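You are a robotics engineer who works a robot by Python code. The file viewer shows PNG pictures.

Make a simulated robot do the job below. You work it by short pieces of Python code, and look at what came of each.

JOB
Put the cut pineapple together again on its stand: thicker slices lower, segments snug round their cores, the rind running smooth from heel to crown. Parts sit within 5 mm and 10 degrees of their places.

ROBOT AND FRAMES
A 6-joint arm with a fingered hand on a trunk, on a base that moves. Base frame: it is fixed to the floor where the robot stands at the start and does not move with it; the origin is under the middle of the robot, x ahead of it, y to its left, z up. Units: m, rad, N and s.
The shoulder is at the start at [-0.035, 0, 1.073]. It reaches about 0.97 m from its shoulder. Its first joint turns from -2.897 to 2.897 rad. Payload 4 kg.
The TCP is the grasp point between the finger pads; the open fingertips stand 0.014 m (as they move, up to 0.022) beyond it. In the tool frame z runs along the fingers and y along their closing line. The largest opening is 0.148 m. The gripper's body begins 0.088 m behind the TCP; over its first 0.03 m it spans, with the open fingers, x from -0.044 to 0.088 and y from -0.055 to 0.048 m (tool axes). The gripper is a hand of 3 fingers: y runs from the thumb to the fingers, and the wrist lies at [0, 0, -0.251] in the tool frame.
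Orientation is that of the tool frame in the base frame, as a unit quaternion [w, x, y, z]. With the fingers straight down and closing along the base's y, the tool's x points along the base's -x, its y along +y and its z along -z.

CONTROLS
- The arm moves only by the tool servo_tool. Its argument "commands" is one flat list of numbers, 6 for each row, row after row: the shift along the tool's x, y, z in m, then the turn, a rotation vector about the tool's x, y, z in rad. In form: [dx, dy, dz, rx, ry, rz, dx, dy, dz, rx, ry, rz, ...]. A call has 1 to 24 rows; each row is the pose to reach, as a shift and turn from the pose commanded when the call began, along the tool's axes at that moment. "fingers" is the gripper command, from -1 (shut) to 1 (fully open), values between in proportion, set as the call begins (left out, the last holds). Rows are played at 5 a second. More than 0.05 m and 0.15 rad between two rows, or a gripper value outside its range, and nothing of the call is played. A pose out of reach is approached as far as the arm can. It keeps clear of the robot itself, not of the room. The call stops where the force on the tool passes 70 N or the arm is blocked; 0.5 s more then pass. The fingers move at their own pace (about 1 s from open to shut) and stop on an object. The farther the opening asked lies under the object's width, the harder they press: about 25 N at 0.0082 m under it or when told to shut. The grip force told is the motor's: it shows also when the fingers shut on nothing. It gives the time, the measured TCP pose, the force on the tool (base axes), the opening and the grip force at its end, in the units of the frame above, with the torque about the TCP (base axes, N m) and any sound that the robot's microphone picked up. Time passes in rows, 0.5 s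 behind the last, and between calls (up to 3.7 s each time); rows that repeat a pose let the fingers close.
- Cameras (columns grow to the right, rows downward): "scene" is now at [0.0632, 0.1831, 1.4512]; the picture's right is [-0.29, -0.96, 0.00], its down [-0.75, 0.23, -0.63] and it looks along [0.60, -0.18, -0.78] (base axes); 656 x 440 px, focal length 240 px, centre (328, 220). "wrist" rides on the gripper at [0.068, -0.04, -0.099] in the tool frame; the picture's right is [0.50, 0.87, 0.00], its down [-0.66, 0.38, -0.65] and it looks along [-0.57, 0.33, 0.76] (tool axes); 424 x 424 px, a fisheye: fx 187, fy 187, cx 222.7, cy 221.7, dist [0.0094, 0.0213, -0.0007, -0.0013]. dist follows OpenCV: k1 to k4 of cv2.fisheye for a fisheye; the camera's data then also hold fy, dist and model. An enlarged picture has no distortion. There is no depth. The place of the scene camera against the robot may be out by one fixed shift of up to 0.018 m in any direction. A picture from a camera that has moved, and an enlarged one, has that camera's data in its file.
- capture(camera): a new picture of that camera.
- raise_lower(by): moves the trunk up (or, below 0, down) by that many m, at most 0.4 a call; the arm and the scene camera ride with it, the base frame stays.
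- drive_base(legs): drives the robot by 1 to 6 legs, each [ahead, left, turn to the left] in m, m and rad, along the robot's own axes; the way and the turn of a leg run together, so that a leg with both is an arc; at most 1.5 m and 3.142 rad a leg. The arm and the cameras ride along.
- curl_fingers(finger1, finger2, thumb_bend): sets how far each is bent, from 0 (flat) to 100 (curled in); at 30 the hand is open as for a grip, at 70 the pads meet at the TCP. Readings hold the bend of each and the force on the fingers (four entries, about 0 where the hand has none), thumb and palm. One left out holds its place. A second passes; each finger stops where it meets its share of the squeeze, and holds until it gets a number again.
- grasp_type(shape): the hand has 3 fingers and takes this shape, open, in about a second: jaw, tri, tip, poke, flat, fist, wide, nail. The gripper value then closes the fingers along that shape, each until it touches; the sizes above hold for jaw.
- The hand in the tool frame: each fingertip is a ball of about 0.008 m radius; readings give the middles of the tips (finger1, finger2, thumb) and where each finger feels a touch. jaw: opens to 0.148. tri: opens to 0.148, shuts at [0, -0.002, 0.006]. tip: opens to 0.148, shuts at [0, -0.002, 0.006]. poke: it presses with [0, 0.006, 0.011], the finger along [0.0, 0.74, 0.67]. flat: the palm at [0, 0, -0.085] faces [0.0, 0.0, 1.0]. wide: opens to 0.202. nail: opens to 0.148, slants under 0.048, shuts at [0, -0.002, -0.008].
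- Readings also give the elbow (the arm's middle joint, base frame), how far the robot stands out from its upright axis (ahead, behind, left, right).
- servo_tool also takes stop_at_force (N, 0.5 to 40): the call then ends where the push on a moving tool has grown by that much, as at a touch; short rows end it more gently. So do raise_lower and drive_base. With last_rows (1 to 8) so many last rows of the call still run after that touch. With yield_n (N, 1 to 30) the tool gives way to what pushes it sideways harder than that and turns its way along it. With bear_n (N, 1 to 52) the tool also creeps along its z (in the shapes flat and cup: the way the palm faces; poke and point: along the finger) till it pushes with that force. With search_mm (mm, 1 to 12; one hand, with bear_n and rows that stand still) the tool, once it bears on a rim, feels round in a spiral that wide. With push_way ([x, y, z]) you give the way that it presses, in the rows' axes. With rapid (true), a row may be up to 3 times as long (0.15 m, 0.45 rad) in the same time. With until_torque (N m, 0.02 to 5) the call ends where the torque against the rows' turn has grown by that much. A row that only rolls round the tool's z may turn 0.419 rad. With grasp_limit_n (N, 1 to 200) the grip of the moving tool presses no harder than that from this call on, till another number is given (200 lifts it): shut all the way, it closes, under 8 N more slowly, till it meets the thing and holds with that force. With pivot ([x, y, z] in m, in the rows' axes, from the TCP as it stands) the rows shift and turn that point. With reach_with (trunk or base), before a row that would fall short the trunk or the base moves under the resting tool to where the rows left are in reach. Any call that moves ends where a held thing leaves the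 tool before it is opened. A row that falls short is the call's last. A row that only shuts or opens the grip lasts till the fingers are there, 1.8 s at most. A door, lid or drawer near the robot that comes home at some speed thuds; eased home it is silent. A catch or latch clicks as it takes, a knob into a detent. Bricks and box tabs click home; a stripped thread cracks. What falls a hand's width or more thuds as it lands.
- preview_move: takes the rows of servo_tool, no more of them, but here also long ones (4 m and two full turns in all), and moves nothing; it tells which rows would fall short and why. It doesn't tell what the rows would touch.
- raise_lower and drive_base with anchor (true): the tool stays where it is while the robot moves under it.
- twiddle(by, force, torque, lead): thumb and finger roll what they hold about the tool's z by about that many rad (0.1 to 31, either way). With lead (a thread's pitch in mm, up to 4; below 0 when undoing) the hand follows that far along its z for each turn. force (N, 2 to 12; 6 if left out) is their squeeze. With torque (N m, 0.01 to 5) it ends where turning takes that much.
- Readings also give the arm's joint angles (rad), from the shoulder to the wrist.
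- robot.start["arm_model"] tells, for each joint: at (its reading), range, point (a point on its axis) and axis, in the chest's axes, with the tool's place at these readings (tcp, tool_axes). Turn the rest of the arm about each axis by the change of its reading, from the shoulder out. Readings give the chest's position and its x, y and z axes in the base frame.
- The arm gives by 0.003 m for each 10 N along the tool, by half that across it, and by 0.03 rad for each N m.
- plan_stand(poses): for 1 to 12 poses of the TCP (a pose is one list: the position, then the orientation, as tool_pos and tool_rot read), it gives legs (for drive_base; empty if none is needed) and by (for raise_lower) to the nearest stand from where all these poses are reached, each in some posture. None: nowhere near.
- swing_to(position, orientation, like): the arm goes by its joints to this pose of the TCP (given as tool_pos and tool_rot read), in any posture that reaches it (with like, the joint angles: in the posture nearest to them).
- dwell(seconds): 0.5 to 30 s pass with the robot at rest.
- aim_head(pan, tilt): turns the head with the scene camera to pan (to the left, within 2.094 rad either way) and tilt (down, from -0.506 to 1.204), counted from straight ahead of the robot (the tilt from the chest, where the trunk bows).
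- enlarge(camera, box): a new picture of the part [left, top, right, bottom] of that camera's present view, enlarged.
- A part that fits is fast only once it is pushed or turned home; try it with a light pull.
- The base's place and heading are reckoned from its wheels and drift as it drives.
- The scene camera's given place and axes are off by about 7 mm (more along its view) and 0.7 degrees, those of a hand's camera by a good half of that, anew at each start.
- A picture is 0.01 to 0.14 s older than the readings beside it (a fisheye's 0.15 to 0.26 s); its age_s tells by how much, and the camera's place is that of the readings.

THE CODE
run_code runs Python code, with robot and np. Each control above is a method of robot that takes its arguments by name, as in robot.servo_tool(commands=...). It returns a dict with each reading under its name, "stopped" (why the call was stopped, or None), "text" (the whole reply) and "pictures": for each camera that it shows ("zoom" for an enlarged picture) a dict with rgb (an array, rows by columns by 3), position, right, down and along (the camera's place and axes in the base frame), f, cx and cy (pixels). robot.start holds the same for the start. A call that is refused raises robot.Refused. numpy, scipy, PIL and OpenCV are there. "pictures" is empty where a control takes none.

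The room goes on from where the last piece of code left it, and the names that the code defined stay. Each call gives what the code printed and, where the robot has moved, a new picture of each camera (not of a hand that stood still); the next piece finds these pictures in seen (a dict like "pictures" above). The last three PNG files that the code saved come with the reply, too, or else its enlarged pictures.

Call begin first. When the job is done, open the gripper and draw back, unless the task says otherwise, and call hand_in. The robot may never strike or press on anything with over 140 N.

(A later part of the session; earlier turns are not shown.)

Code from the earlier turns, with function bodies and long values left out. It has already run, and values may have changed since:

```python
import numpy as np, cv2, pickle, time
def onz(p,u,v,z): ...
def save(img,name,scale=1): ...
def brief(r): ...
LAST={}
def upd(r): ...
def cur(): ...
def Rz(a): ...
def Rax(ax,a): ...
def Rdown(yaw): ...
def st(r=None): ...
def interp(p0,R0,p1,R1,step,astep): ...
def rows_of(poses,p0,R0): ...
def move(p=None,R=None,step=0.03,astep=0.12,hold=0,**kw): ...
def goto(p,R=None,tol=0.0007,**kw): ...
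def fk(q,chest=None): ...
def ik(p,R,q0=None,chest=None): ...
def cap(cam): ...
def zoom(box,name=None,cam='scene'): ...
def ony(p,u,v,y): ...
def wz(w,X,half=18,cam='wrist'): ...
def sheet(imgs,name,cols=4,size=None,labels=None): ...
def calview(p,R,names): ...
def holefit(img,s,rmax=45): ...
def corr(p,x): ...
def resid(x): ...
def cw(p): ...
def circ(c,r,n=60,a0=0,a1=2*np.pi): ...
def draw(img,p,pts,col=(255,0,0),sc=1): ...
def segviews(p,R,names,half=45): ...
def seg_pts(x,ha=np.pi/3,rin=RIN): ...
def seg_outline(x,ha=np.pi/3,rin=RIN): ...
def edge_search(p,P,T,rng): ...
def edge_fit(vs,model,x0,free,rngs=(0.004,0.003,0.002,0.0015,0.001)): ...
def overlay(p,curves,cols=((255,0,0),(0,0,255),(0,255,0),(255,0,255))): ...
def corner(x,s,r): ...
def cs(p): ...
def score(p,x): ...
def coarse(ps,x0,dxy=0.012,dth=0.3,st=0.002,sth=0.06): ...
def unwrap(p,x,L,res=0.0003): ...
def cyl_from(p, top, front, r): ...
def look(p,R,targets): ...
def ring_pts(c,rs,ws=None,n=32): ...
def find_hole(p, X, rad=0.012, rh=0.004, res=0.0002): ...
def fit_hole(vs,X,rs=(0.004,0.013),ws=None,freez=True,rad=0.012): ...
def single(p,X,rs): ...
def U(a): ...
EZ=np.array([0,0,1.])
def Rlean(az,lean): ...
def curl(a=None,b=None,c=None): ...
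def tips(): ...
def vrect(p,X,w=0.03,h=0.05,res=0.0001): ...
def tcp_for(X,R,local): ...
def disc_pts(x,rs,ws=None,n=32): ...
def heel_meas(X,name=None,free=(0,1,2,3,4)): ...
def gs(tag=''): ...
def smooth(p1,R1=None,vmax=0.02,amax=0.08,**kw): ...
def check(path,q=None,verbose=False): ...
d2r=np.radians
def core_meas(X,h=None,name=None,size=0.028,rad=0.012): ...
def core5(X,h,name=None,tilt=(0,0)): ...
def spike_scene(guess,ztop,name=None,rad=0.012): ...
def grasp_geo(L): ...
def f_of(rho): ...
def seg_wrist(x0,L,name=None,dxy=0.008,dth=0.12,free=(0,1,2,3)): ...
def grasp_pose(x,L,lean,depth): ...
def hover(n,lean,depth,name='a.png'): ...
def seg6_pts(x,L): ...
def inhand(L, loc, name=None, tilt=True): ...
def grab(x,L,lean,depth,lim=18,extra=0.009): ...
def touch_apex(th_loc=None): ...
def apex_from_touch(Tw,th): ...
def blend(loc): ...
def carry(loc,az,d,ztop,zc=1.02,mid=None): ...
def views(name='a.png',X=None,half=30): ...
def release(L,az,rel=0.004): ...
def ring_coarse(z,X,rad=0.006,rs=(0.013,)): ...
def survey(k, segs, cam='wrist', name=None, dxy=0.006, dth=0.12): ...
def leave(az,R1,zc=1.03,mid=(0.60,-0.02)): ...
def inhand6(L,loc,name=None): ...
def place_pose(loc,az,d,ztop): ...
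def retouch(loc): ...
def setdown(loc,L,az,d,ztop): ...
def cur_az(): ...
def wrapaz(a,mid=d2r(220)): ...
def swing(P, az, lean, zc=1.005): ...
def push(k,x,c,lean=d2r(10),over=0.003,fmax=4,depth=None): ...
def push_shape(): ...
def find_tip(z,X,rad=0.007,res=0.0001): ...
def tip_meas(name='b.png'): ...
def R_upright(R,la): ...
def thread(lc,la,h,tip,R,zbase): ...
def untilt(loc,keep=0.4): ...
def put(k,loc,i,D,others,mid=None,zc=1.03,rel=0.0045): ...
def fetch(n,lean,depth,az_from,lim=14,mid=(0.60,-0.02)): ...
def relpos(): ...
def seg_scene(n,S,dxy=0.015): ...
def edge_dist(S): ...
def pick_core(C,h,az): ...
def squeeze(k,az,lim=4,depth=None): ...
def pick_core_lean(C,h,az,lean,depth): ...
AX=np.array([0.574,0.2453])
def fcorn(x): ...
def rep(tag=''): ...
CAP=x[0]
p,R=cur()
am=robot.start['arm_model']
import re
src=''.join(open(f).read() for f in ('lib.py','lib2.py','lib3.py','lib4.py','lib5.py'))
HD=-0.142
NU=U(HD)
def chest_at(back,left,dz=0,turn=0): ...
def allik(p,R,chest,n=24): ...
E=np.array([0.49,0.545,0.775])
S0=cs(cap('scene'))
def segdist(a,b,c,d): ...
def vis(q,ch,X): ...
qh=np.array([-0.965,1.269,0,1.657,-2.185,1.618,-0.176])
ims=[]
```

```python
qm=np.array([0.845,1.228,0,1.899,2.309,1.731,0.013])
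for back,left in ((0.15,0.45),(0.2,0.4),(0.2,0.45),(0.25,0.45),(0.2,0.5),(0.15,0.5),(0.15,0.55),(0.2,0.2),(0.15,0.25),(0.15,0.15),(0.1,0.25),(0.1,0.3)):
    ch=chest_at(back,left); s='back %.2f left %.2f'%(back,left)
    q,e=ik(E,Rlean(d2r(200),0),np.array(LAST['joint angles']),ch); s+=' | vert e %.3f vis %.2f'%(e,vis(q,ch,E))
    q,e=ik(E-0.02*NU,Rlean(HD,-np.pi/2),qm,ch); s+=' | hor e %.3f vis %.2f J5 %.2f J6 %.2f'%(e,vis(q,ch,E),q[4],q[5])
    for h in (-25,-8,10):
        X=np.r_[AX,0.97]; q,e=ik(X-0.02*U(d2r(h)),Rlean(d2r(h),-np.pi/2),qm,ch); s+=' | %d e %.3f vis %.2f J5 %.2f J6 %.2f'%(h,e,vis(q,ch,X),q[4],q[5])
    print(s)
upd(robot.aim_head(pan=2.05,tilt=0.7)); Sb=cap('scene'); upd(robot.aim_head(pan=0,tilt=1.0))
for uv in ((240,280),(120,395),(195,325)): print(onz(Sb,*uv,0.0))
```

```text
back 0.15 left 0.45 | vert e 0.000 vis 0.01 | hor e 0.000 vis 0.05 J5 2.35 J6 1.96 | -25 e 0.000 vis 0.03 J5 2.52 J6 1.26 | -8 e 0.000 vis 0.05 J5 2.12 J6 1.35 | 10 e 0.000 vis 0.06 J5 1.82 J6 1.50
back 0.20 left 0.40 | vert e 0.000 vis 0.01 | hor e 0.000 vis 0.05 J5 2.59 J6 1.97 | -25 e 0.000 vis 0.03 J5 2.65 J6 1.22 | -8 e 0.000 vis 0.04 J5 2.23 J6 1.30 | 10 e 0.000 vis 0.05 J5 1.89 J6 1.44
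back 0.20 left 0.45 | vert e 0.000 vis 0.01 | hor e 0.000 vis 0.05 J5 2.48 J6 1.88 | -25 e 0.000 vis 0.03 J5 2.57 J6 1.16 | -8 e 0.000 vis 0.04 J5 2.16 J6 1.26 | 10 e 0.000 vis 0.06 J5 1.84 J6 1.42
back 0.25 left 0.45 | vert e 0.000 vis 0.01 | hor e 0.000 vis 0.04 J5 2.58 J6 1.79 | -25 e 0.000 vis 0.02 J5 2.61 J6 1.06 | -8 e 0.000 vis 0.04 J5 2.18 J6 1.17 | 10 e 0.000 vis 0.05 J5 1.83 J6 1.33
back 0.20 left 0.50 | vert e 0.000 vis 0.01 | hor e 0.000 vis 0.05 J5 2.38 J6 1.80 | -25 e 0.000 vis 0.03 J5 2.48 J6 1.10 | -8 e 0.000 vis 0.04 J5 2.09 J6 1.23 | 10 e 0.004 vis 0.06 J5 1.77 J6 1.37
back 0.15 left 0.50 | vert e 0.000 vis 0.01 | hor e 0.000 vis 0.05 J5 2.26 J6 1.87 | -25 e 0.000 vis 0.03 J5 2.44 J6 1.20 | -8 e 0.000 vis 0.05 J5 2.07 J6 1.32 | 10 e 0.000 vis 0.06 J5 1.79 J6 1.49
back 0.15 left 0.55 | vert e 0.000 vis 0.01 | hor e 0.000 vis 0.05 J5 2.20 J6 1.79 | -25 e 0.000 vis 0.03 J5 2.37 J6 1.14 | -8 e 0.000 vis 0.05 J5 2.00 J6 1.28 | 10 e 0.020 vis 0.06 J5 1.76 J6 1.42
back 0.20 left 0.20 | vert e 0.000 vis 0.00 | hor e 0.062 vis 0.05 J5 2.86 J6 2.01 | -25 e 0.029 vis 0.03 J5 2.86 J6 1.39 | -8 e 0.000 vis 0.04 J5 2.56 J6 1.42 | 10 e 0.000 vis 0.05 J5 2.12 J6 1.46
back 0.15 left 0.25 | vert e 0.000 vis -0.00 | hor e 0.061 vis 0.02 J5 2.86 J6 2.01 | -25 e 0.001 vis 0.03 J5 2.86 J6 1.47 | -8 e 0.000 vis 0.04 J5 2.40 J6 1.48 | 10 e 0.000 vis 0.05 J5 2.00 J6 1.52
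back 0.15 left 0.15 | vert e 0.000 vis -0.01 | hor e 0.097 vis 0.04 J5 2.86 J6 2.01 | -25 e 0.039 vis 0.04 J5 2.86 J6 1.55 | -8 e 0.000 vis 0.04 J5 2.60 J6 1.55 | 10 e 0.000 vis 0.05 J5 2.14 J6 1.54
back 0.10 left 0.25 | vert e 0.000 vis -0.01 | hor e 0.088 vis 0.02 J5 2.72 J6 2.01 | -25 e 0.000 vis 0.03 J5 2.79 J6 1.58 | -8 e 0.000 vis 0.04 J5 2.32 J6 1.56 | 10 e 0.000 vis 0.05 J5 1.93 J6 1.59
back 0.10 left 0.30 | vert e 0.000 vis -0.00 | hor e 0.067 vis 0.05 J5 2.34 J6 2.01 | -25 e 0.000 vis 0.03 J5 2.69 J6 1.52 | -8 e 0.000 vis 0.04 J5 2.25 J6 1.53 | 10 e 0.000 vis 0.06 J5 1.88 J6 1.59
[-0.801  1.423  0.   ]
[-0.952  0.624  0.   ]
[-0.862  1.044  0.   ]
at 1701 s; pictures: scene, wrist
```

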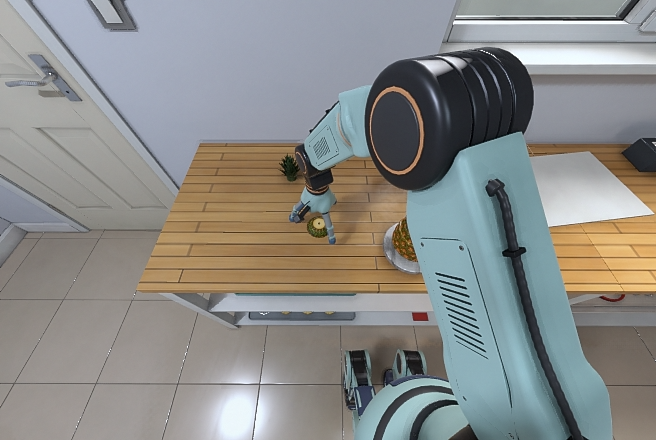

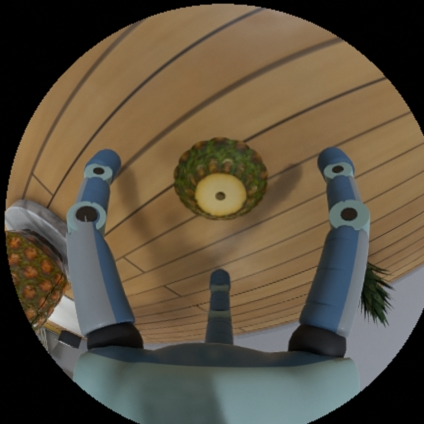

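```python
np.set_printoptions(precision=4,suppress=True)
def cap_meas(X,name=None,half=None):
    robot.dwell(seconds=0.5); w=cw(cap('wrist')); d=np.linalg.norm(X-w['position'])
    z=cw(wz(w,X,half or int(187*0.05/d))); x=fit_hole([z],X,rs=(0.004,0.020),freez=False); print('cap',x)
    if name: save(overlay(z,[circ(x[0],0.02),circ(x[0]-[0,0,0.0195],0.04)]),name,1.5)
    return x[0]
AZC=HD+np.pi; R=Rlean(AZC,0)
smooth(np.r_[CAP[:2],0.80],R,0.03,0.14); move(hold=4,fingers=f_of(0.052),grasp_limit_n=3)
CAP=cap_meas(CAP)
goto(np.r_[CAP[:2],0.782],R,step=0.008)
r=move(np.r_[CAP[:2],0.768],R,step=0.001,stop_at_force=1.5); rep('counter')
p,_=cur(); ZC=p[2]+0.0012
move(np.r_[CAP[:2],ZC],R); move(hold=6,fingers=f_of(0.042)); rep('cage')
r=move(np.r_[CAP[:2],ZC]-0.02*NU,R,step=0.003,stop_at_force=5); rep('slid')
CAP=cap_meas(CAP-0.02*NU,'a.png'); print(cur()[0])
```

```text
cap (array([0.6872, 0.5142, 0.779 ]), np.float64(0.1433036691878692), 64)
STOPPED: stopped in row 9: the force on the tool changed by as much as was asked; the commanded pose now lies on the row's line, as far along as the tool got
counter ff [0.  0.4 0.1] g 0.1 F [-0.03, 0.28, 0.91] z 0.7756 bend [46.0, 46.0, 47.0]
   rho 51.2 zc 9.5
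   rho 51.8 zc 10.0  touch rho 53.6 z 1.0
   rho 51.8 zc 9.5
cage ff [0.1 1.  0.7] g 0.8 F [-0.25, -0.51, 1.24] z 0.7753 bend [51.0, 52.0, 52.0]
   rho 43.0 zc 9.7
   rho 40.6 zc 9.0  touch rho 35.3 z 3.9
   rho 40.9 zc 11.2  touch rho 35.8 z 5.4
STOPPED: stopped in row 5: the held thing left the tool; the commanded pose is now the measured one
slid ff [0.1 0.  0. ] g 0.1 F [-0.06, 0.13, 0.22] z 0.7770 bend [51.0, 52.0, 51.0]
   rho 43.9 zc 10.7
   rho 41.4 zc 10.7
   rho 42.4 zc 11.9
cap (array([0.6807, 0.5171, 0.779 ]), np.float64(0.14664500707850178), 64)
[0.679  0.5175 0.777 ]
at 1717 s; pictures: scene, wrist, a.png
```

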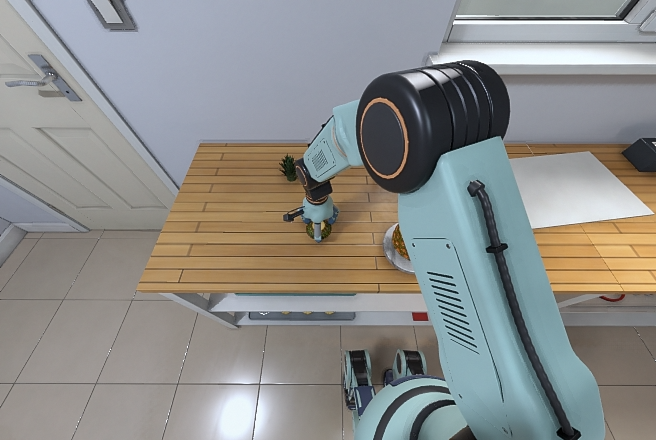

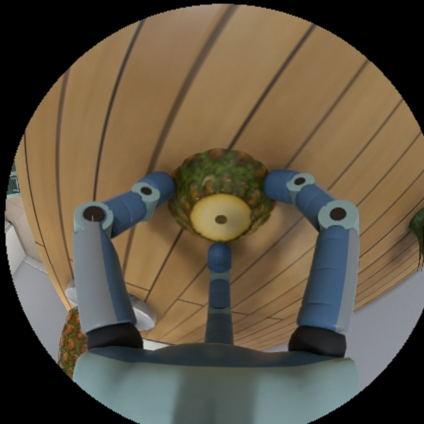

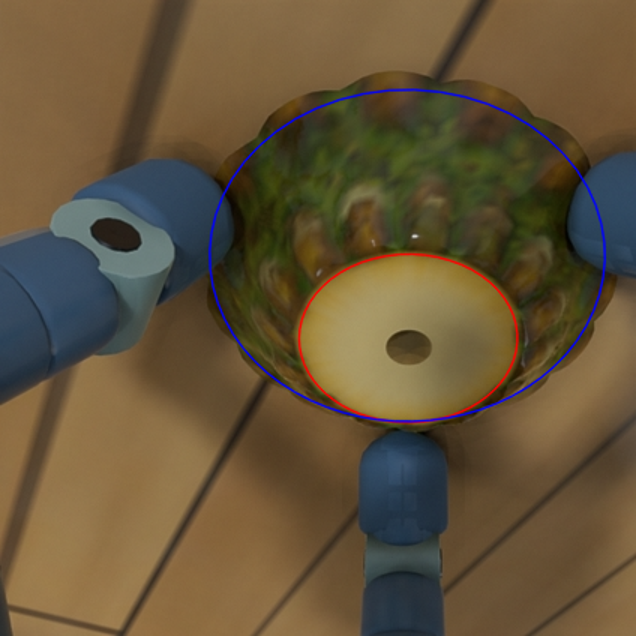

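```python
R=Rlean(AZC,0)
move(hold=5,fingers=f_of(0.046)); rep('cage')
p,_=cur(); ZC=0.7768
tgt=np.r_[CAP[:2],ZC]-0.03*NU
r=move(tgt,R,step=0.003,stop_at_force=5); rep('slid')
if not r['stopped']:
    for k in range(3):
        tgt=tgt-0.04*NU
        r=move(tgt,R,step=0.004,stop_at_force=5)
        print(cur()[0],LAST['wrist_force'])
        if r['stopped']: break
rep('end'); p,_=cur()
CAP=cap_meas(np.r_[(p+0.005*NU)[:2],0.779],'a.png'); print(p)
```

```text
cage ff [0.1 0.  0. ] g 0.1 F [-0.03, -0.23, 0.03] z 0.7770 bend [50.0, 49.0, 49.0]
   rho 45.1 zc 10.8
   rho 46.4 zc 11.3
   rho 46.0 zc 11.7
slid ff [2.1 1.3 0. ] g 0.1 F [0.31, 0.17, 2.27] z 0.7767 bend [49.0, 49.0, 49.0]
   rho 46.2 zc 11.8  touch rho 46.8 z 2.4
   rho 45.4 zc 10.5  touch rho 46.7 z 1.1
   rho 46.0 zc 11.8
[0.6124 0.5282 0.7782] [-0.4, -1.0, 0.3]
[0.57   0.5314 0.7757] [-0.3, -0.4, 0.6]
[0.5323 0.5398 0.7772] [0.3, 0.3, -1.4]
end ff [0.1 0.  0. ] g 0.0 F [0.05, -0.13, 0.13] z 0.7773 bend [50.0, 50.0, 49.0]
   rho 46.5 zc 11.2
   rho 46.5 zc 12.6
   rho 46.0 zc 12.1
cap (array([0.535 , 0.5444, 0.779 ]), np.float64(0.1912432078326476), 29)
[0.5327 0.54   0.7773]
at 1731 s; pictures: scene, wrist, a.png
```

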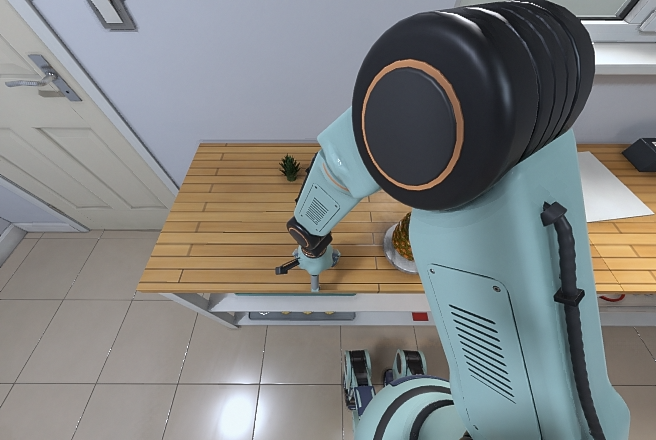

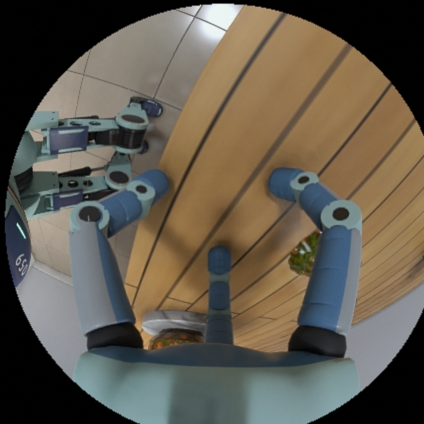

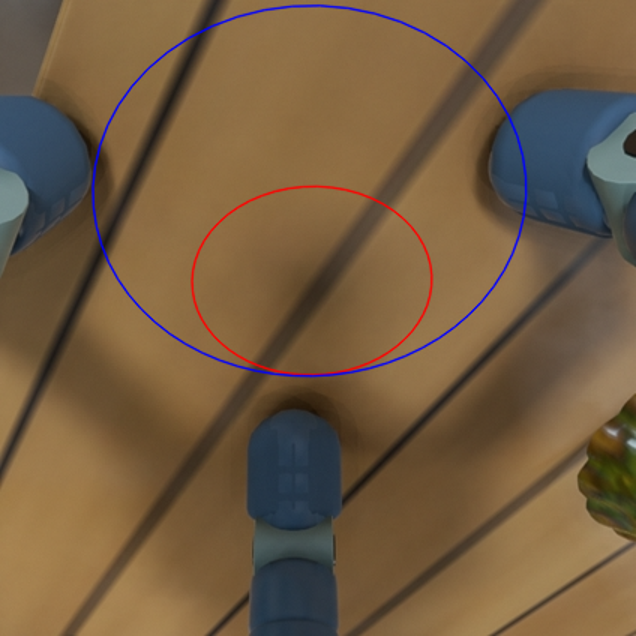

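```python
p,R=cur(); smooth(p+[0,0,0.06],R,0.02); move(hold=3,fingers=1)
w=cw(cap('wrist')); 
smooth(np.array([0.65,0.522,0.835]),R,0.03)
robot.dwell(seconds=0.5); w=cw(cap('wrist'))
X=find_hole(cw(wz(w,np.array([0.65,0.522,0.779]),90)),np.array([0.65,0.522,0.779]),0.04,res=0.0004); print(X)
CAP=cap_meas(X,'a.png')
```

```text
[0.66   0.5216 0.779 ]
cap (array([0.6602, 0.5217, 0.779 ]), np.float64(0.09409091585083247), 64)
at 1737 s; pictures: scene, wrist, a.png
```

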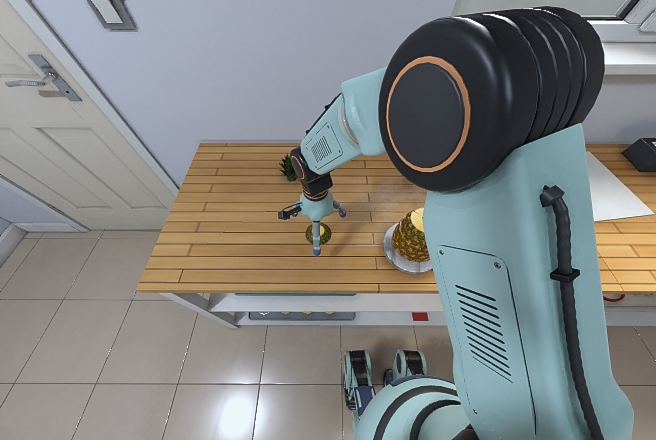

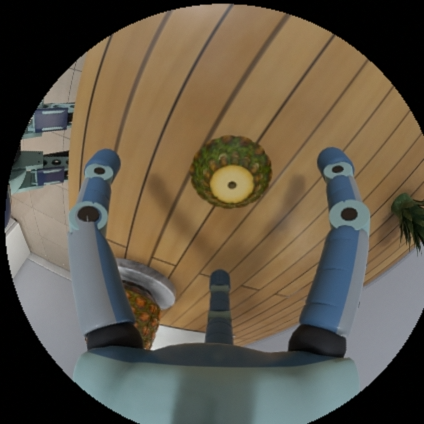

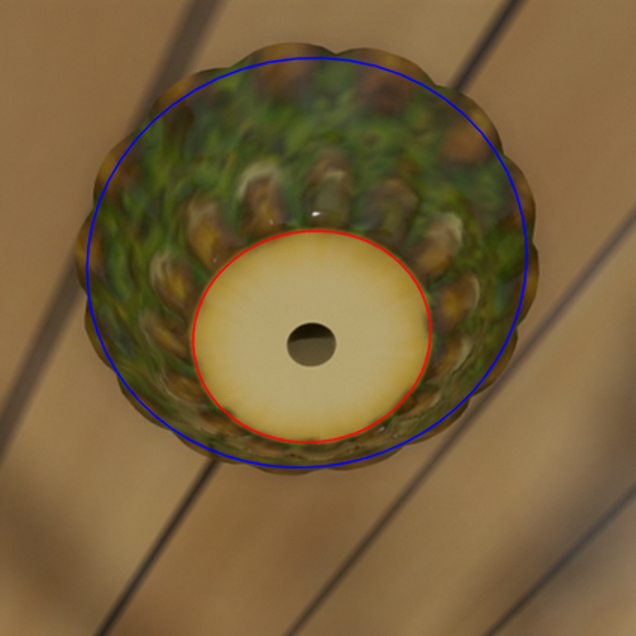

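```python
R=Rlean(AZC,0)
move(hold=5,fingers=f_of(0.027)); curl(None,None,22); upd(robot.dwell(seconds=3)); rep('fork')
P=np.r_[(CAP+0.027*NU)[:2],0.79]
smooth(P,R,0.02); goto(P-[0,0,0.008],R,step=0.004)
r=move(P-[0,0,0.022],R,step=0.001,stop_at_force=1.5); rep('counter')
p,_=cur(); ZC=p[2]+0.002
tgt=np.r_[P[:2],ZC]; move(tgt,R)
tgt=tgt-0.035*NU
r=move(tgt,R,step=0.003,stop_at_force=5); rep('slid'); p,_=cur()
CAP=cap_meas(np.r_[(p-0.019*NU)[:2],0.779],'a.png'); print(p,R.T@(CAP-p))
```

```text
fork ff [0.1 0.1 0. ] g 0.1 F [0.04, 0.12, 0.17] z 0.8331 bend [60.0, 60.0, 33.0]
   rho 26.6 zc 66.8
   rho 26.0 zc 67.4
   rho 84.6 zc 69.6
STOPPED: stopped in row 9: the force on the tool changed by as much as was asked; the commanded pose now lies on the row's line, as far along as the tool got
counter ff [0.1 0.  0. ] g 0.3 F [-0.09, 0.09, 0.16] z 0.7755 bend [60.0, 60.0, 23.0]
   rho 27.0 zc 9.7
   rho 27.2 zc 9.4
   rho 99.2 zc 17.5
slid ff [0.7 0.1 0. ] g 0.7 F [-0.11, 0.33, 0.54] z 0.7773 bend [59.0, 60.0, 23.0]
   rho 27.9 zc 10.9  touch rho 26.3 z 2.2
   rho 27.2 zc 11.1
   rho 99.2 zc 20.0
cap (array([0.6313, 0.5278, 0.779 ]), np.float64(0.032406486798274015), 64)
[0.6525 0.5218 0.7773] [ 0.003  -0.0219 -0.0017]
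at 1757 s; pictures: scene, wrist, a.png
```

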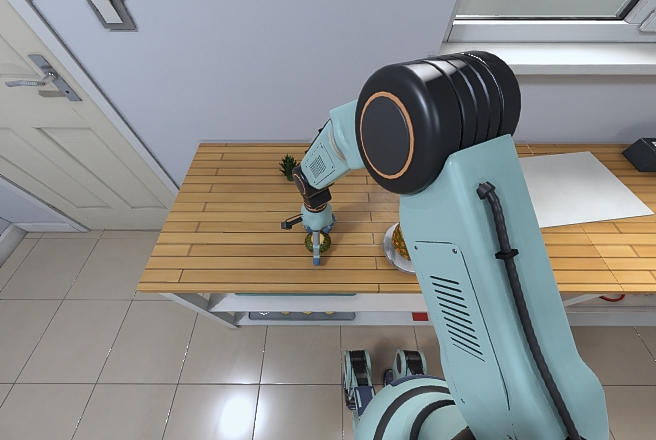

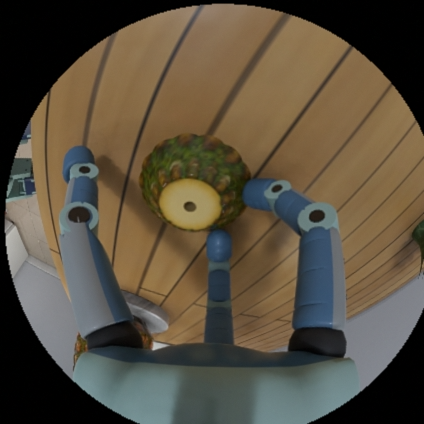

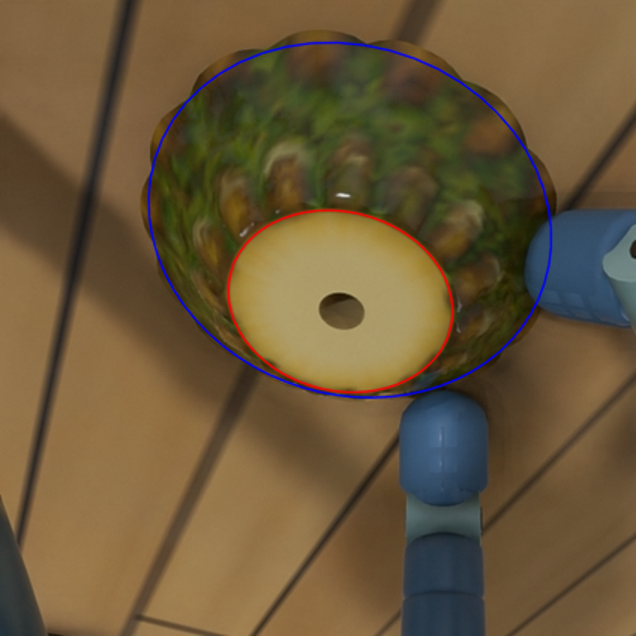

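```python
for k in range(3):
    tgt=tgt-0.03*NU
    r=move(tgt,R,step=0.004,stop_at_force=5); print(cur()[0],LAST['wrist_force'])
    if r['stopped']: break
rep('slid'); p,_=cur()
CAP=cap_meas(np.r_[(p-0.021*NU)[:2],0.779],'a.png'); print(p,R.T@(CAP-p))
move(p+0.004*NU+[0,0,0.004],R,step=0.003); smooth(p+0.004*NU+[0,0,0.07],R,0.02)
w=cw(cap('wrist')); z=cw(wz(w,CAP-0.05*NU,90)); save(z['rgb'],'b.png',1.5)
```

```text
[0.6229 0.5295 0.7778] [0.1, -0.6, 0.5]
[0.5934 0.5313 0.7756] [0.3, -0.1, 0.7]
STOPPED: stopped in row 3: the held thing left the tool; the commanded pose is now the measured one
[0.5905 0.5314 0.7784] [-0.5, 0.5, -1.0]
slid ff [0. 0. 0.] g 0.0 F [-0.02, 0.15, -0.19] z 0.7784 bend [59.0, 59.0, 23.0]
   rho 27.9 zc 12.3
   rho 27.1 zc 12.7
   rho 99.2 zc 20.9
cap (array([0.5662, 0.5338, 0.779 ]), np.float64(0.13107013688779673), 64)
[0.5905 0.5314 0.7784] [-0.001  -0.0243 -0.0006]
at 1765 s; pictures: scene, wrist, a.png, b.png
```

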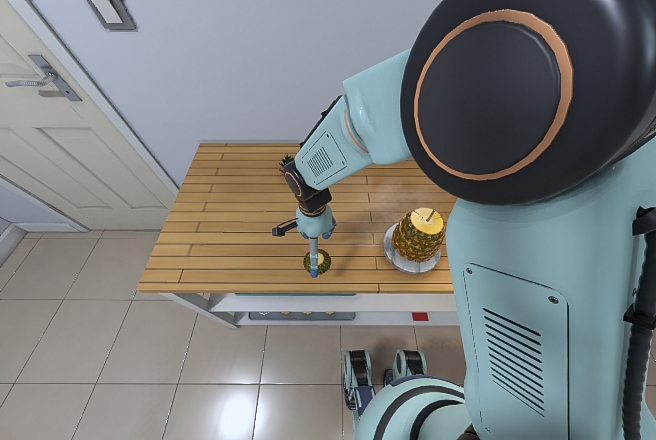

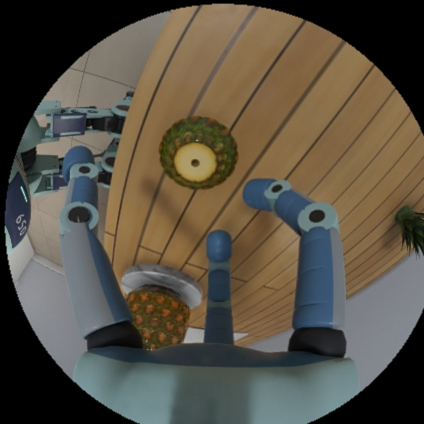

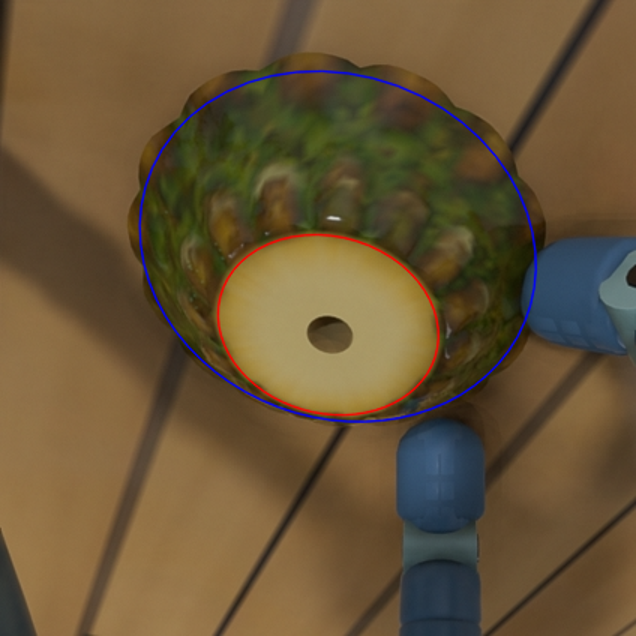

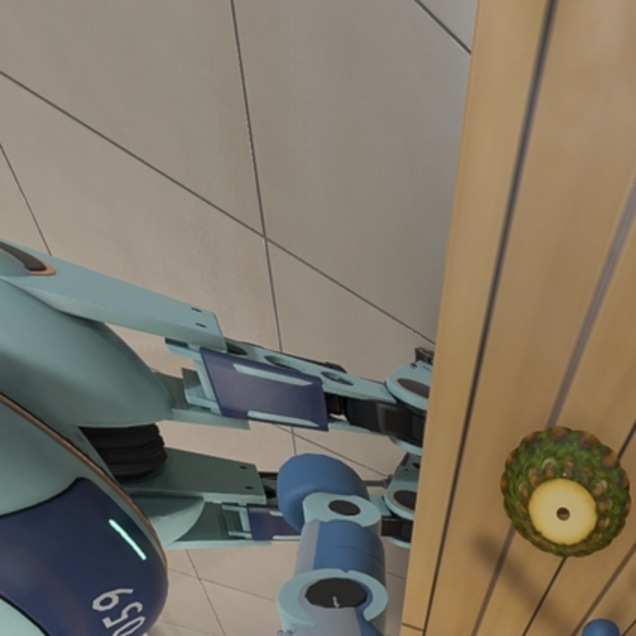

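```python
p,R=cur(); smooth(np.r_[p[:2],0.93],R,0.03); move(hold=3,fingers=1)
r=upd(robot.drive_base(legs=[[-0.2,0,0],[0,0.5,0]])); print(r['stopped']); st()
R=Rlean(AZC,0); P=np.r_[CAP[:2],0.86]
check([(P+[0,0,0.07],R),(P,R)])
smooth(P+[0,0,0.07],R,0.04); smooth(P,R,0.03)
w=cw(cap('wrist')); X=find_hole(cw(wz(w,CAP,70)),CAP,0.02,res=0.0003); print(X)
CAP=cap_meas(X,'a.png')
```

```text
None
stop: None pos [0.4603, 1.0455, 0.9292] q [0.002, 0.757, 0.653, -0.001] F [-0.3, -0.3, 0.2] T [0.01, -0.02, -0.03] w 0.1464 g 0.0 ff [0.1, 0.0, 0.0, 0.0, 0.0, 0.1] J [-0.578, 0.297, 0.0, 1.901, -0.136, 0.805, 0.677] base [0.0674, 0.8549, -0.14]
to [0.5662 0.5338 0.93  ] err 0.0000 J6 0.79..1.11 elbow 1.21..1.94 J5 0.08 J7 -0.45..0.60
to [0.5662 0.5338 0.86  ] err 0.0000 J6 0.98..1.07 elbow 1.23..1.26 J5 0.08 J7 -0.46..-0.45
[0.5658 0.5367 0.779 ]
cap (array([0.5659, 0.5358, 0.779 ]), np.float64(0.14883059566313944), 64)
at 1781 s; pictures: scene, wrist, a.png
```

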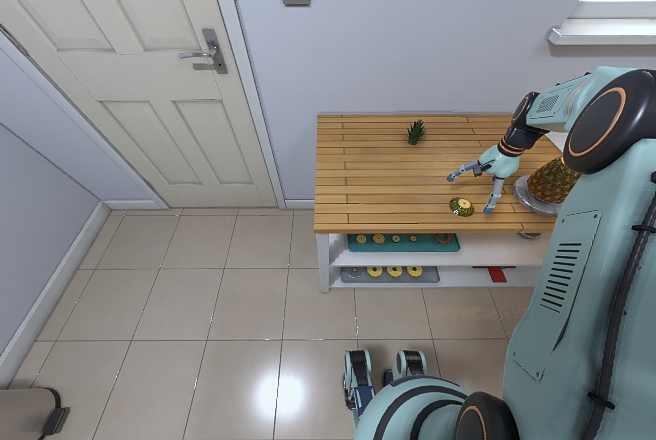

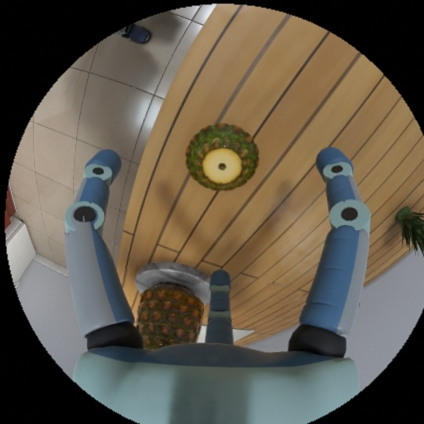

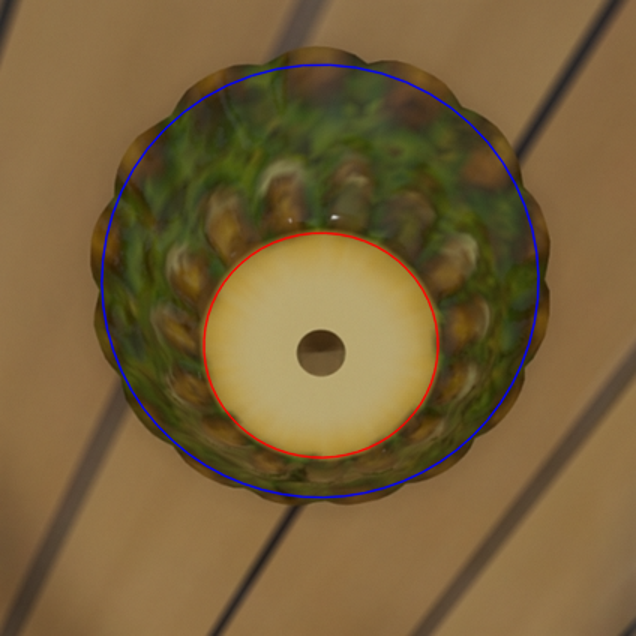

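```python
P=np.r_[(CAP-0.045*NU)[:2],0.85]; smooth(P,R,0.03); robot.dwell(seconds=0.6)
def edge_meas(name=None):
    w=cw(cap('wrist')); p,_=cur()
    y0=CAP[1]+0.03; X0=np.array([0.407+0.143*y0,y0,0.7598])
    z=cw(wz(w,X0,60))
    def model(x):
        s=np.linspace(-0.03,0.07,30)[:,None]; d=U(x[1]+np.pi/2)
        P=np.r_[CAP[:2]*0+[0.485,0.545],0.7598]+x[0]*U(x[1])+s*d
        return P,np.tile(d,(30,1)),np.ones(30)
    x,e,n=edge_fit([z],model,[0,HD],[0,1],(0.008,0.004,0.002))
    if name: save(overlay(z,[model(x)[0]]),name,1.5)
    print('edge offset',x[0],'heading',x[1],e,n,'cam',(z['position']-[0.485,0.545,0])@NU)
    return x
ex=edge_meas('a.png')
E0=np.array([0.485,0.545,0.7598])+ex[0]*U(ex[1]); print(E0,'cap margin',(CAP-E0)@NU)
```

```text
edge offset -0.005159578760164555 heading -0.12614359217112406 0.07501065525107814 30 cam -0.003565253016557565
[0.4799 0.5456 0.7598] cap margin 0.08659004268878222
at 1782 s; pictures: scene, wrist, a.png
```

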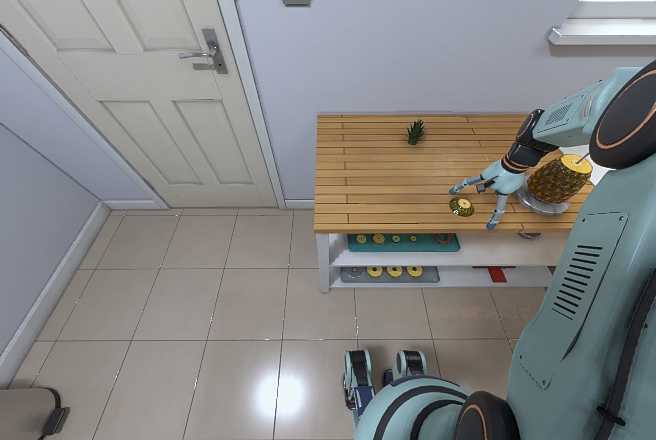

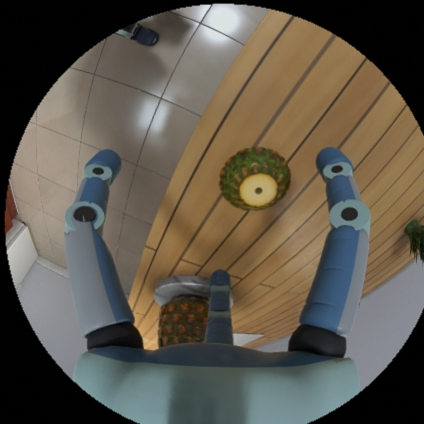

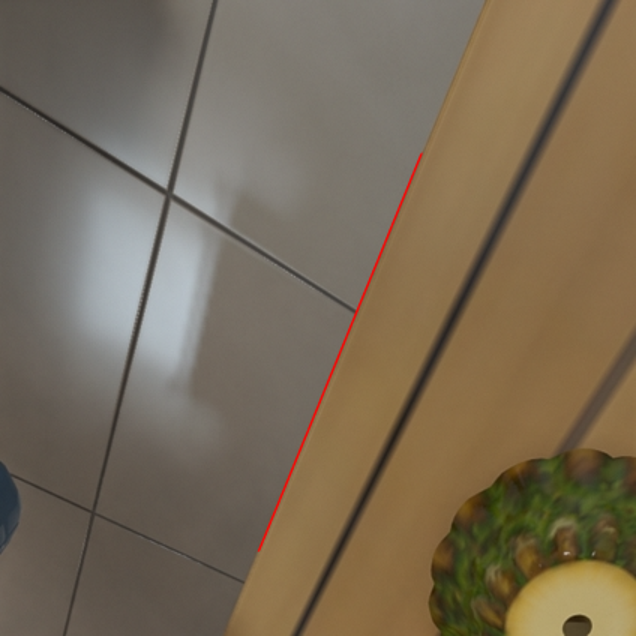

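```python
HD=-0.132; NU=U(HD); NV=U(HD+np.pi/2); AZC=HD+np.pi
RH=Rlean(HD,-np.pi/2)
PV=np.array([0.46,0.60,0.95]); PH=np.array([0.42,0.56,0.90])
qv,e1=ik(PV,Rlean(AZC,0)); qh,e2=ik(PH,RH,qm); print(qv,e1,qh,e2)
def jpath(q0,q1,n=None):
    n=n or int(np.abs(q1-q0).max()/0.09)+2
    ss=0.5-0.5*np.cos(np.pi*np.arange(1,n+1)/n)
    return [fk(q0+(q1-q0)*s) for s in ss]
for p_,R_,pts in jpath(qv,qh,10): print(p_,R_[:,2],pts[5])
```

```text
[ 0.4292  0.3302  0.      1.7556  0.0899  0.9028 -0.4848] 3.1707760361752016e-10 [ 0.8769  0.8847  0.      2.3522  2.2443  1.801  -0.0765] 4.132378342827912e-08
[0.4518 0.6105 0.9398] [-0.0163  0.0599 -0.9982] [0.4559 0.5955 1.19  ]
[0.4317 0.6423 0.9162] [-0.0423  0.2345 -0.9713] [0.4423 0.5835 1.1597]
[0.4132 0.6905 0.8957] [-0.0155  0.4882 -0.8727] [0.4171 0.5681 1.1145]
[0.4126 0.7364 0.8921] [ 0.132   0.7241 -0.677 ] [0.3795 0.5549 1.0619]
[0.4331 0.7526 0.9038] [ 0.4021  0.8113 -0.4246] [0.3323 0.5492 1.0102]
[0.4574 0.7248 0.9159] [ 0.6996  0.6856 -0.2018] [0.282  0.5529 0.9665]
[0.4638 0.6679 0.9175] [ 0.9081  0.4136 -0.067 ] [0.2361 0.5642 0.9343]
[0.4492 0.6106 0.9106] [ 0.9915  0.13   -0.0131] [0.2007 0.578  0.9139]
[0.429  0.5727 0.903 ] [ 0.998  -0.0646 -0.0008] [0.1788 0.5889 0.9032]
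[0.42 0.56 0.9 ] [ 0.9914 -0.1316  0.    ] [0.1715 0.593  0.9   ]
at 1782 s; pictures: none, as the robot has not moved
```

```python
def jmove(p1,R1,qseed,n=None,dry=False):
    q0=np.array(LAST['joint angles']); q1,e=ik(np.array(p1),R1,qseed); assert e<1e-3,e
    n=n or int(np.abs(q1-q0).max()/0.06)+3
    p0,R0=cur(); pf,Rf,_=fk(q0); off=p0-pf
    path=jpath(q0,q1,n); poses=[(pp+off*(1-(i+1)/n),RR) for i,(pp,RR,_) in enumerate(path)]
    print('min z',min(p[2] for p,_ in poses),'min dist spike',min(np.linalg.norm(p[:2]-AX) for p,_ in poses))
    if dry: return poses
    while poses:
        ch=poses[:24]; poses=poses[24:]
        r=upd(robot.servo_tool(commands=rows_of(ch,p0,R0)))
        if r['stopped']: print('STOPPED',r['stopped']); break
        p0,R0=ch[-1]
    return r
move(hold=4,fingers=f_of(0.035))
smooth(PV,Rlean(AZC,0),0.03)
PH=np.array([0.41,0.56,0.85])
r=jmove(PH,RH,qm); st()
```

```text
min z 0.8500000000145975 min dist spike 0.3548691166390151
stop: None pos [0.4119, 0.5584, 0.8492] q [-0.466, 0.469, -0.529, 0.532] F [0.5, 0.6, 0.8] T [0.0, -0.03, 0.0] w 0.0552 g 0.2 ff [0.0, 0.0, 0.0, 0.0, 0.0, 0.0] J [0.885, 1.035, 0.0, 2.272, 2.217, 1.843, -0.143] base [0.0674, 0.8551, -0.14]
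at 1795 s; pictures: scene, wrist
```

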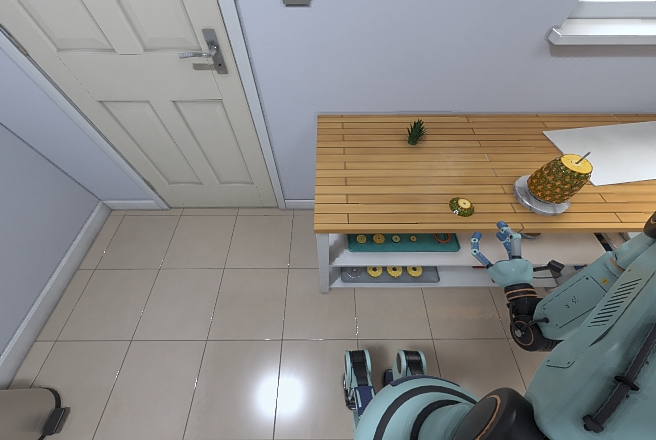

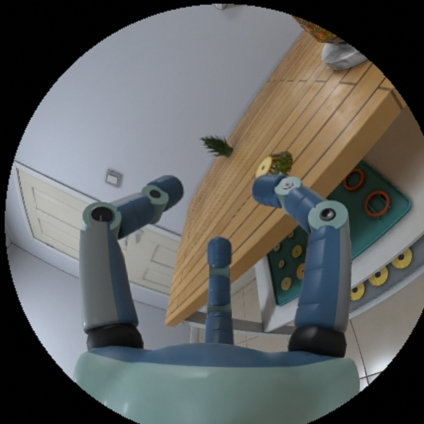

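```python
def hrep(tag=''):
    r=upd(robot.dwell(seconds=0.8)); T=r.get('touch'); p,R=cur(); t=tips()
    f=lambda X:np.round(1000*np.array([(X-E0)@NU,(X-E0)@NV,X[2]-E0[2]]),1)
    print(tag,'ff',np.array(r['finger forces'])[[0,1,4]],'g',r['gripper_force'],'F',r.get('mean force'),'tcp',f(p),'bend',r['bend'])
    for i in range(3):
        print('    tip',f(t[i]),'touch',f(p+R@np.array(T[i])) if T and T[i] is not None else None)
    return r
def EP(u,v,z): return E0+0.001*(u*NU+v*NV+z*EZ)
move(hold=4,fingers=f_of(0.026))
smooth(EP(-35,0,5),RH,0.02); goto(EP(-24,0,5),RH,step=0.004); hrep('pre')
r=move(EP(-8,0,5),RH,step=0.001,stop_at_force=2); hrep('face')
move(EP(-24,0,5),RH,step=0.004); move(EP(-24,0,32),RH,step=0.008)
for u in (12,-3,-6):
    goto(EP(u,0,30),RH,step=0.006); r=move(EP(u,0,14),RH,step=0.001,stop_at_force=2); hrep('top %d'%u); move(EP(u,0,30),RH,step=0.004)
move(EP(-30,0,32),RH,step=0.008)
```

```text
pre ff [0.  0.  0.1] g 0.0 F [0.02, 0.07, 0.11] tcp [-22.3  -1.    5.8] bend [60.0, 60.0, 60.0]
    tip [-16.1 -24.8  -7.4] touch None
    tip [-16.3  21.3  -7. ] touch None
    tip [-16.   -0.3  32.2] touch None
STOPPED: stopped in row 12: the force on the tool changed by as much as was asked; the commanded pose now lies on the row's line, as far along as the tool got
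face ff [0.2 0.  0. ] g 0.0 F [-0.34, 0.05, -0.1] tcp [-15.    0.5   6.8] bend [60.0, 60.0, 60.0]
    tip [ -8.5 -23.3  -6.2] touch None
    tip [-9.1 22.8 -6.2] touch None
    tip [-8.6  1.4 33.2] touch None
STOPPED: stopped in row 3: the force on the tool changed by as much as was asked; the commanded pose now lies on the row's line, as far along as the tool got
top 12 ff [3.2 1.9 0. ] g 0.0 F [-0.05, 1.33, 5.06] tcp [12.7 -0.3 30. ] bend [60.0, 60.0, 60.0]
    tip [ 18.5 -23.6  17.1] touch [  0.4 -37.6  -0.3]
    tip [18.3 21.9 16.7] touch [ 1.6 37.  -0.2]
    tip [19.1  0.5 56.4] touch None
STOPPED: stopped in row 13: the force on the tool changed by as much as was asked; the commanded pose now lies on the row's line, as far along as the tool got
top -3 ff [2.  1.8 0. ] g 0.0 F [-0.63, 0.54, 2.71] tcp [-3.9 -1.1 22.5] bend [60.0, 60.0, 60.0]
    tip [  1.8 -23.1   9.6] touch [  1.  -28.2  -0. ]
    tip [ 2.1 21.3  9. ] touch [ 1.7 24.4  1.2]
    tip [ 2.5 -0.4 48.9] touch None
STOPPED: stopped in row 10: the force on the tool changed by as much as was asked; the commanded pose now lies on the row's line, as far along as the tool got
top -6 ff [2.2 0.7 0.1] g 0.0 F [-0.65, 0.19, 2.57] tcp [-4.  -0.6 22.8] bend [60.0, 61.0, 60.0]
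    tip [  2.5 -23.4   9.6] touch [  1.2 -27.8   0.4]
    tip [ 2.1 20.9  9.7] touch [ 1.7 25.   1. ]
    tip [ 2.3  0.3 49.2] touch None
at 1826 s; pictures: scene, wrist
```

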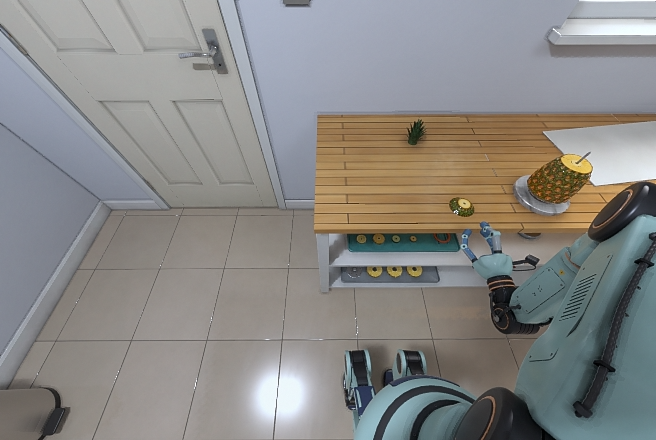

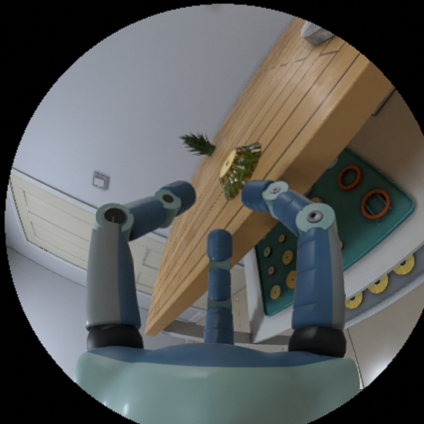

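```python
smooth(PH,RH,0.02)
r=jmove(PV,Rlean(AZC,0),qv); st()
R=Rlean(AZC,0)
move(hold=4,fingers=f_of(0.027)); curl(None,None,24); upd(robot.dwell(seconds=3.5))
smooth(np.r_[(CAP+0.028*NU)[:2],0.83],R,0.03)
CAP=cap_meas(CAP)
P=np.r_[(CAP+0.028*NU)[:2],0.79]
smooth(P,R,0.02); goto(P-[0,0,0.008],R,step=0.004)
r=move(P-[0,0,0.022],R,step=0.001,stop_at_force=1.5); hrep('counter')
p,_=cur(); ZC=p[2]+0.002
v0=1000*(CAP-E0)@NV; print('v0',v0)
def push_to(u,step=0.003):
    tgt=EP(u,v0,0); tgt[2]=ZC
    for k in range(6):
        r=move(tgt,R,step=step,stop_at_force=5)
        if not r['stopped'] or 'left the tool' not in r['stopped']: break
    global CAP
    p,_=cur(); CAP=cap_meas(np.r_[(p-0.022*NU)[:2],0.779],'a.png'); print('tcp u',1000*(p-E0)@NU,'cap u,v',1000*(CAP-E0)@NU,1000*(CAP-E0)@NV)
move(np.r_[P[:2],ZC],R)
push_to(75); push_to(44)
```

```text
min z 0.8520383886653593 min dist spike 0.35284716592561666
stop: None pos [0.4572, 0.6031, 0.9492] q [0.001, 0.751, 0.66, -0.002] F [-0.3, 0.1, -0.4] T [-0.01, 0.01, 0.01] w 0.0358 g 0.1 ff [0.0, 0.0, 0.0, 0.0, 0.0, 0.1] J [0.426, 0.321, 0.0, 1.772, 0.084, 0.895, -0.482] base [0.0675, 0.8551, -0.14]
cap (array([0.5663, 0.5374, 0.779 ]), np.float64(0.07638268654735006), 64)
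STOPPED: stopped in row 8: the force on the tool changed by as much as was asked; the commanded pose now lies on the row's line, as far along as the tool got
counter ff [0.  0.4 0. ] g 0.6 F [-0.05, 0.04, 0.4] tcp [115.5   3.6  15.6] bend [60.0, 60.0, 26.0]
    tip [128.8  26.2   9.4] touch None
    tip [129.1 -20.    9.5] touch [130.5 -17.6   1.2]
    tip [19.   4.2 16. ] touch None
v0 3.145019334174511
cap (array([0.5313, 0.5423, 0.779 ]), np.float64(0.07683212732364944), 64)
tcp u 75.84288576992408 cap u,v 51.46082241660232 3.418437885674391
cap (array([0.4995, 0.5439, 0.779 ]), np.float64(0.09995614334946772), 64)
tcp u 42.82724545472947 cap u,v 19.693998867252596 0.8068813486378608
at 1859 s; pictures: scene, wrist, a.png
```

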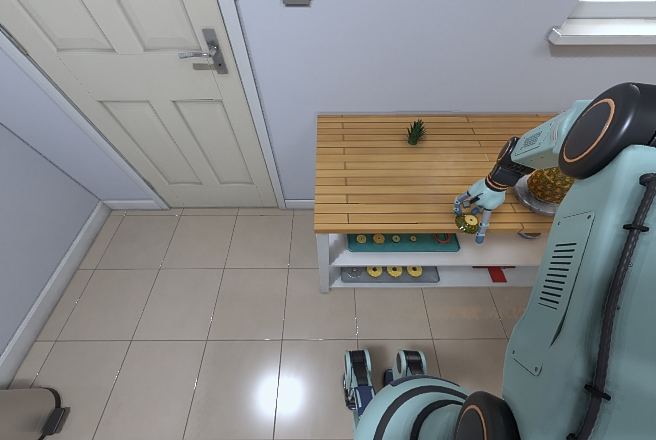

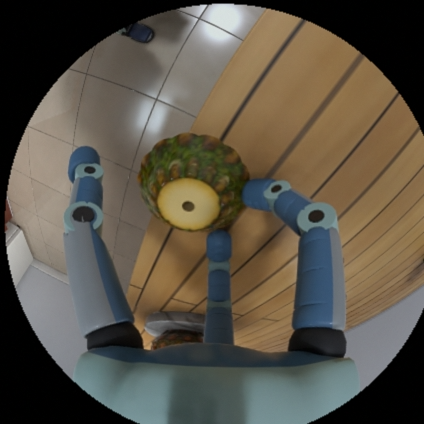

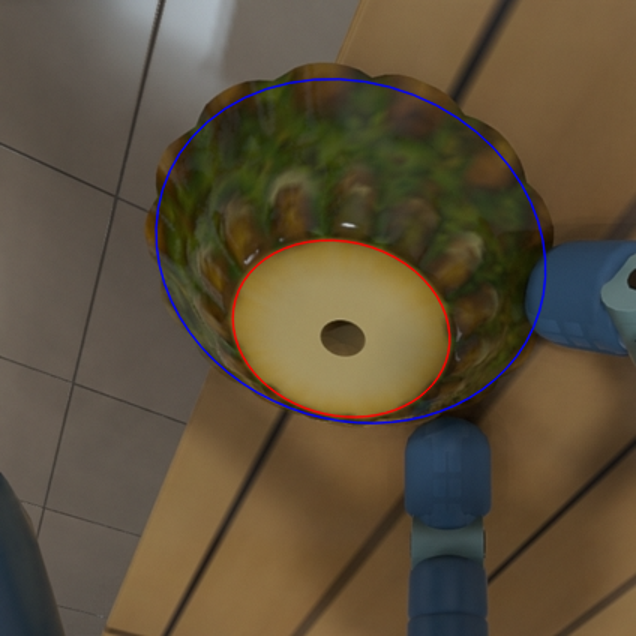

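```python
def margin(name='a.png'):
    global CAP
    robot.dwell(seconds=0.5); w=cw(cap('wrist')); z=cw(wz(w,CAP,95))
    c=fit_hole([z],CAP,rs=(0.004,0.020),freez=False)[0]
    def model(x):
        s=np.r_[np.linspace(-0.12,-0.07,12),np.linspace(0.047,0.06,10)][:,None]; d=U(x[1]+np.pi/2)
        P=E0+x[0]*U(x[1])+s*d
        return P,np.tile(d,(22,1)),np.ones(22)
    x,e,n=edge_fit([z],model,[0,HD],[0,1],(0.004,0.002))
    m=(c-(E0+x[0]*U(x[1])))@U(x[1]); CAP=c
    print('edge',x,round(e,3),n,'margin mm %.1f'%(1000*m),'cap u %.1f v %.1f'%(1000*(c-E0)@NU,1000*(c-E0)@NV),'tcp u %.1f'%(1000*(cur()[0]-E0)@NU))
    save(overlay(z,[circ(c,0.02),circ(c-[0,0,0.0195],0.04),model(x)[0]]),name,1.5); return m
m=margin()
def nudge(d):
    global CAP
    p,_=cur(); t=p-d*NU; t[2]=ZC
    r=move(t,R,step=0.001,stop_at_force=4); CAP=CAP-d*NU
    return margin()
m=nudge(0.005)
```

```text
edge [-0.0007 -0.1272] 0.037 22 margin mm 20.3 cap u 19.6 v 0.8 tcp u 42.8
edge [ 0.0003 -0.1278] 0.073 22 margin mm 14.8 cap u 15.1 v 2.0 tcp u 38.5
at 1861 s; pictures: scene, wrist, a.png
```

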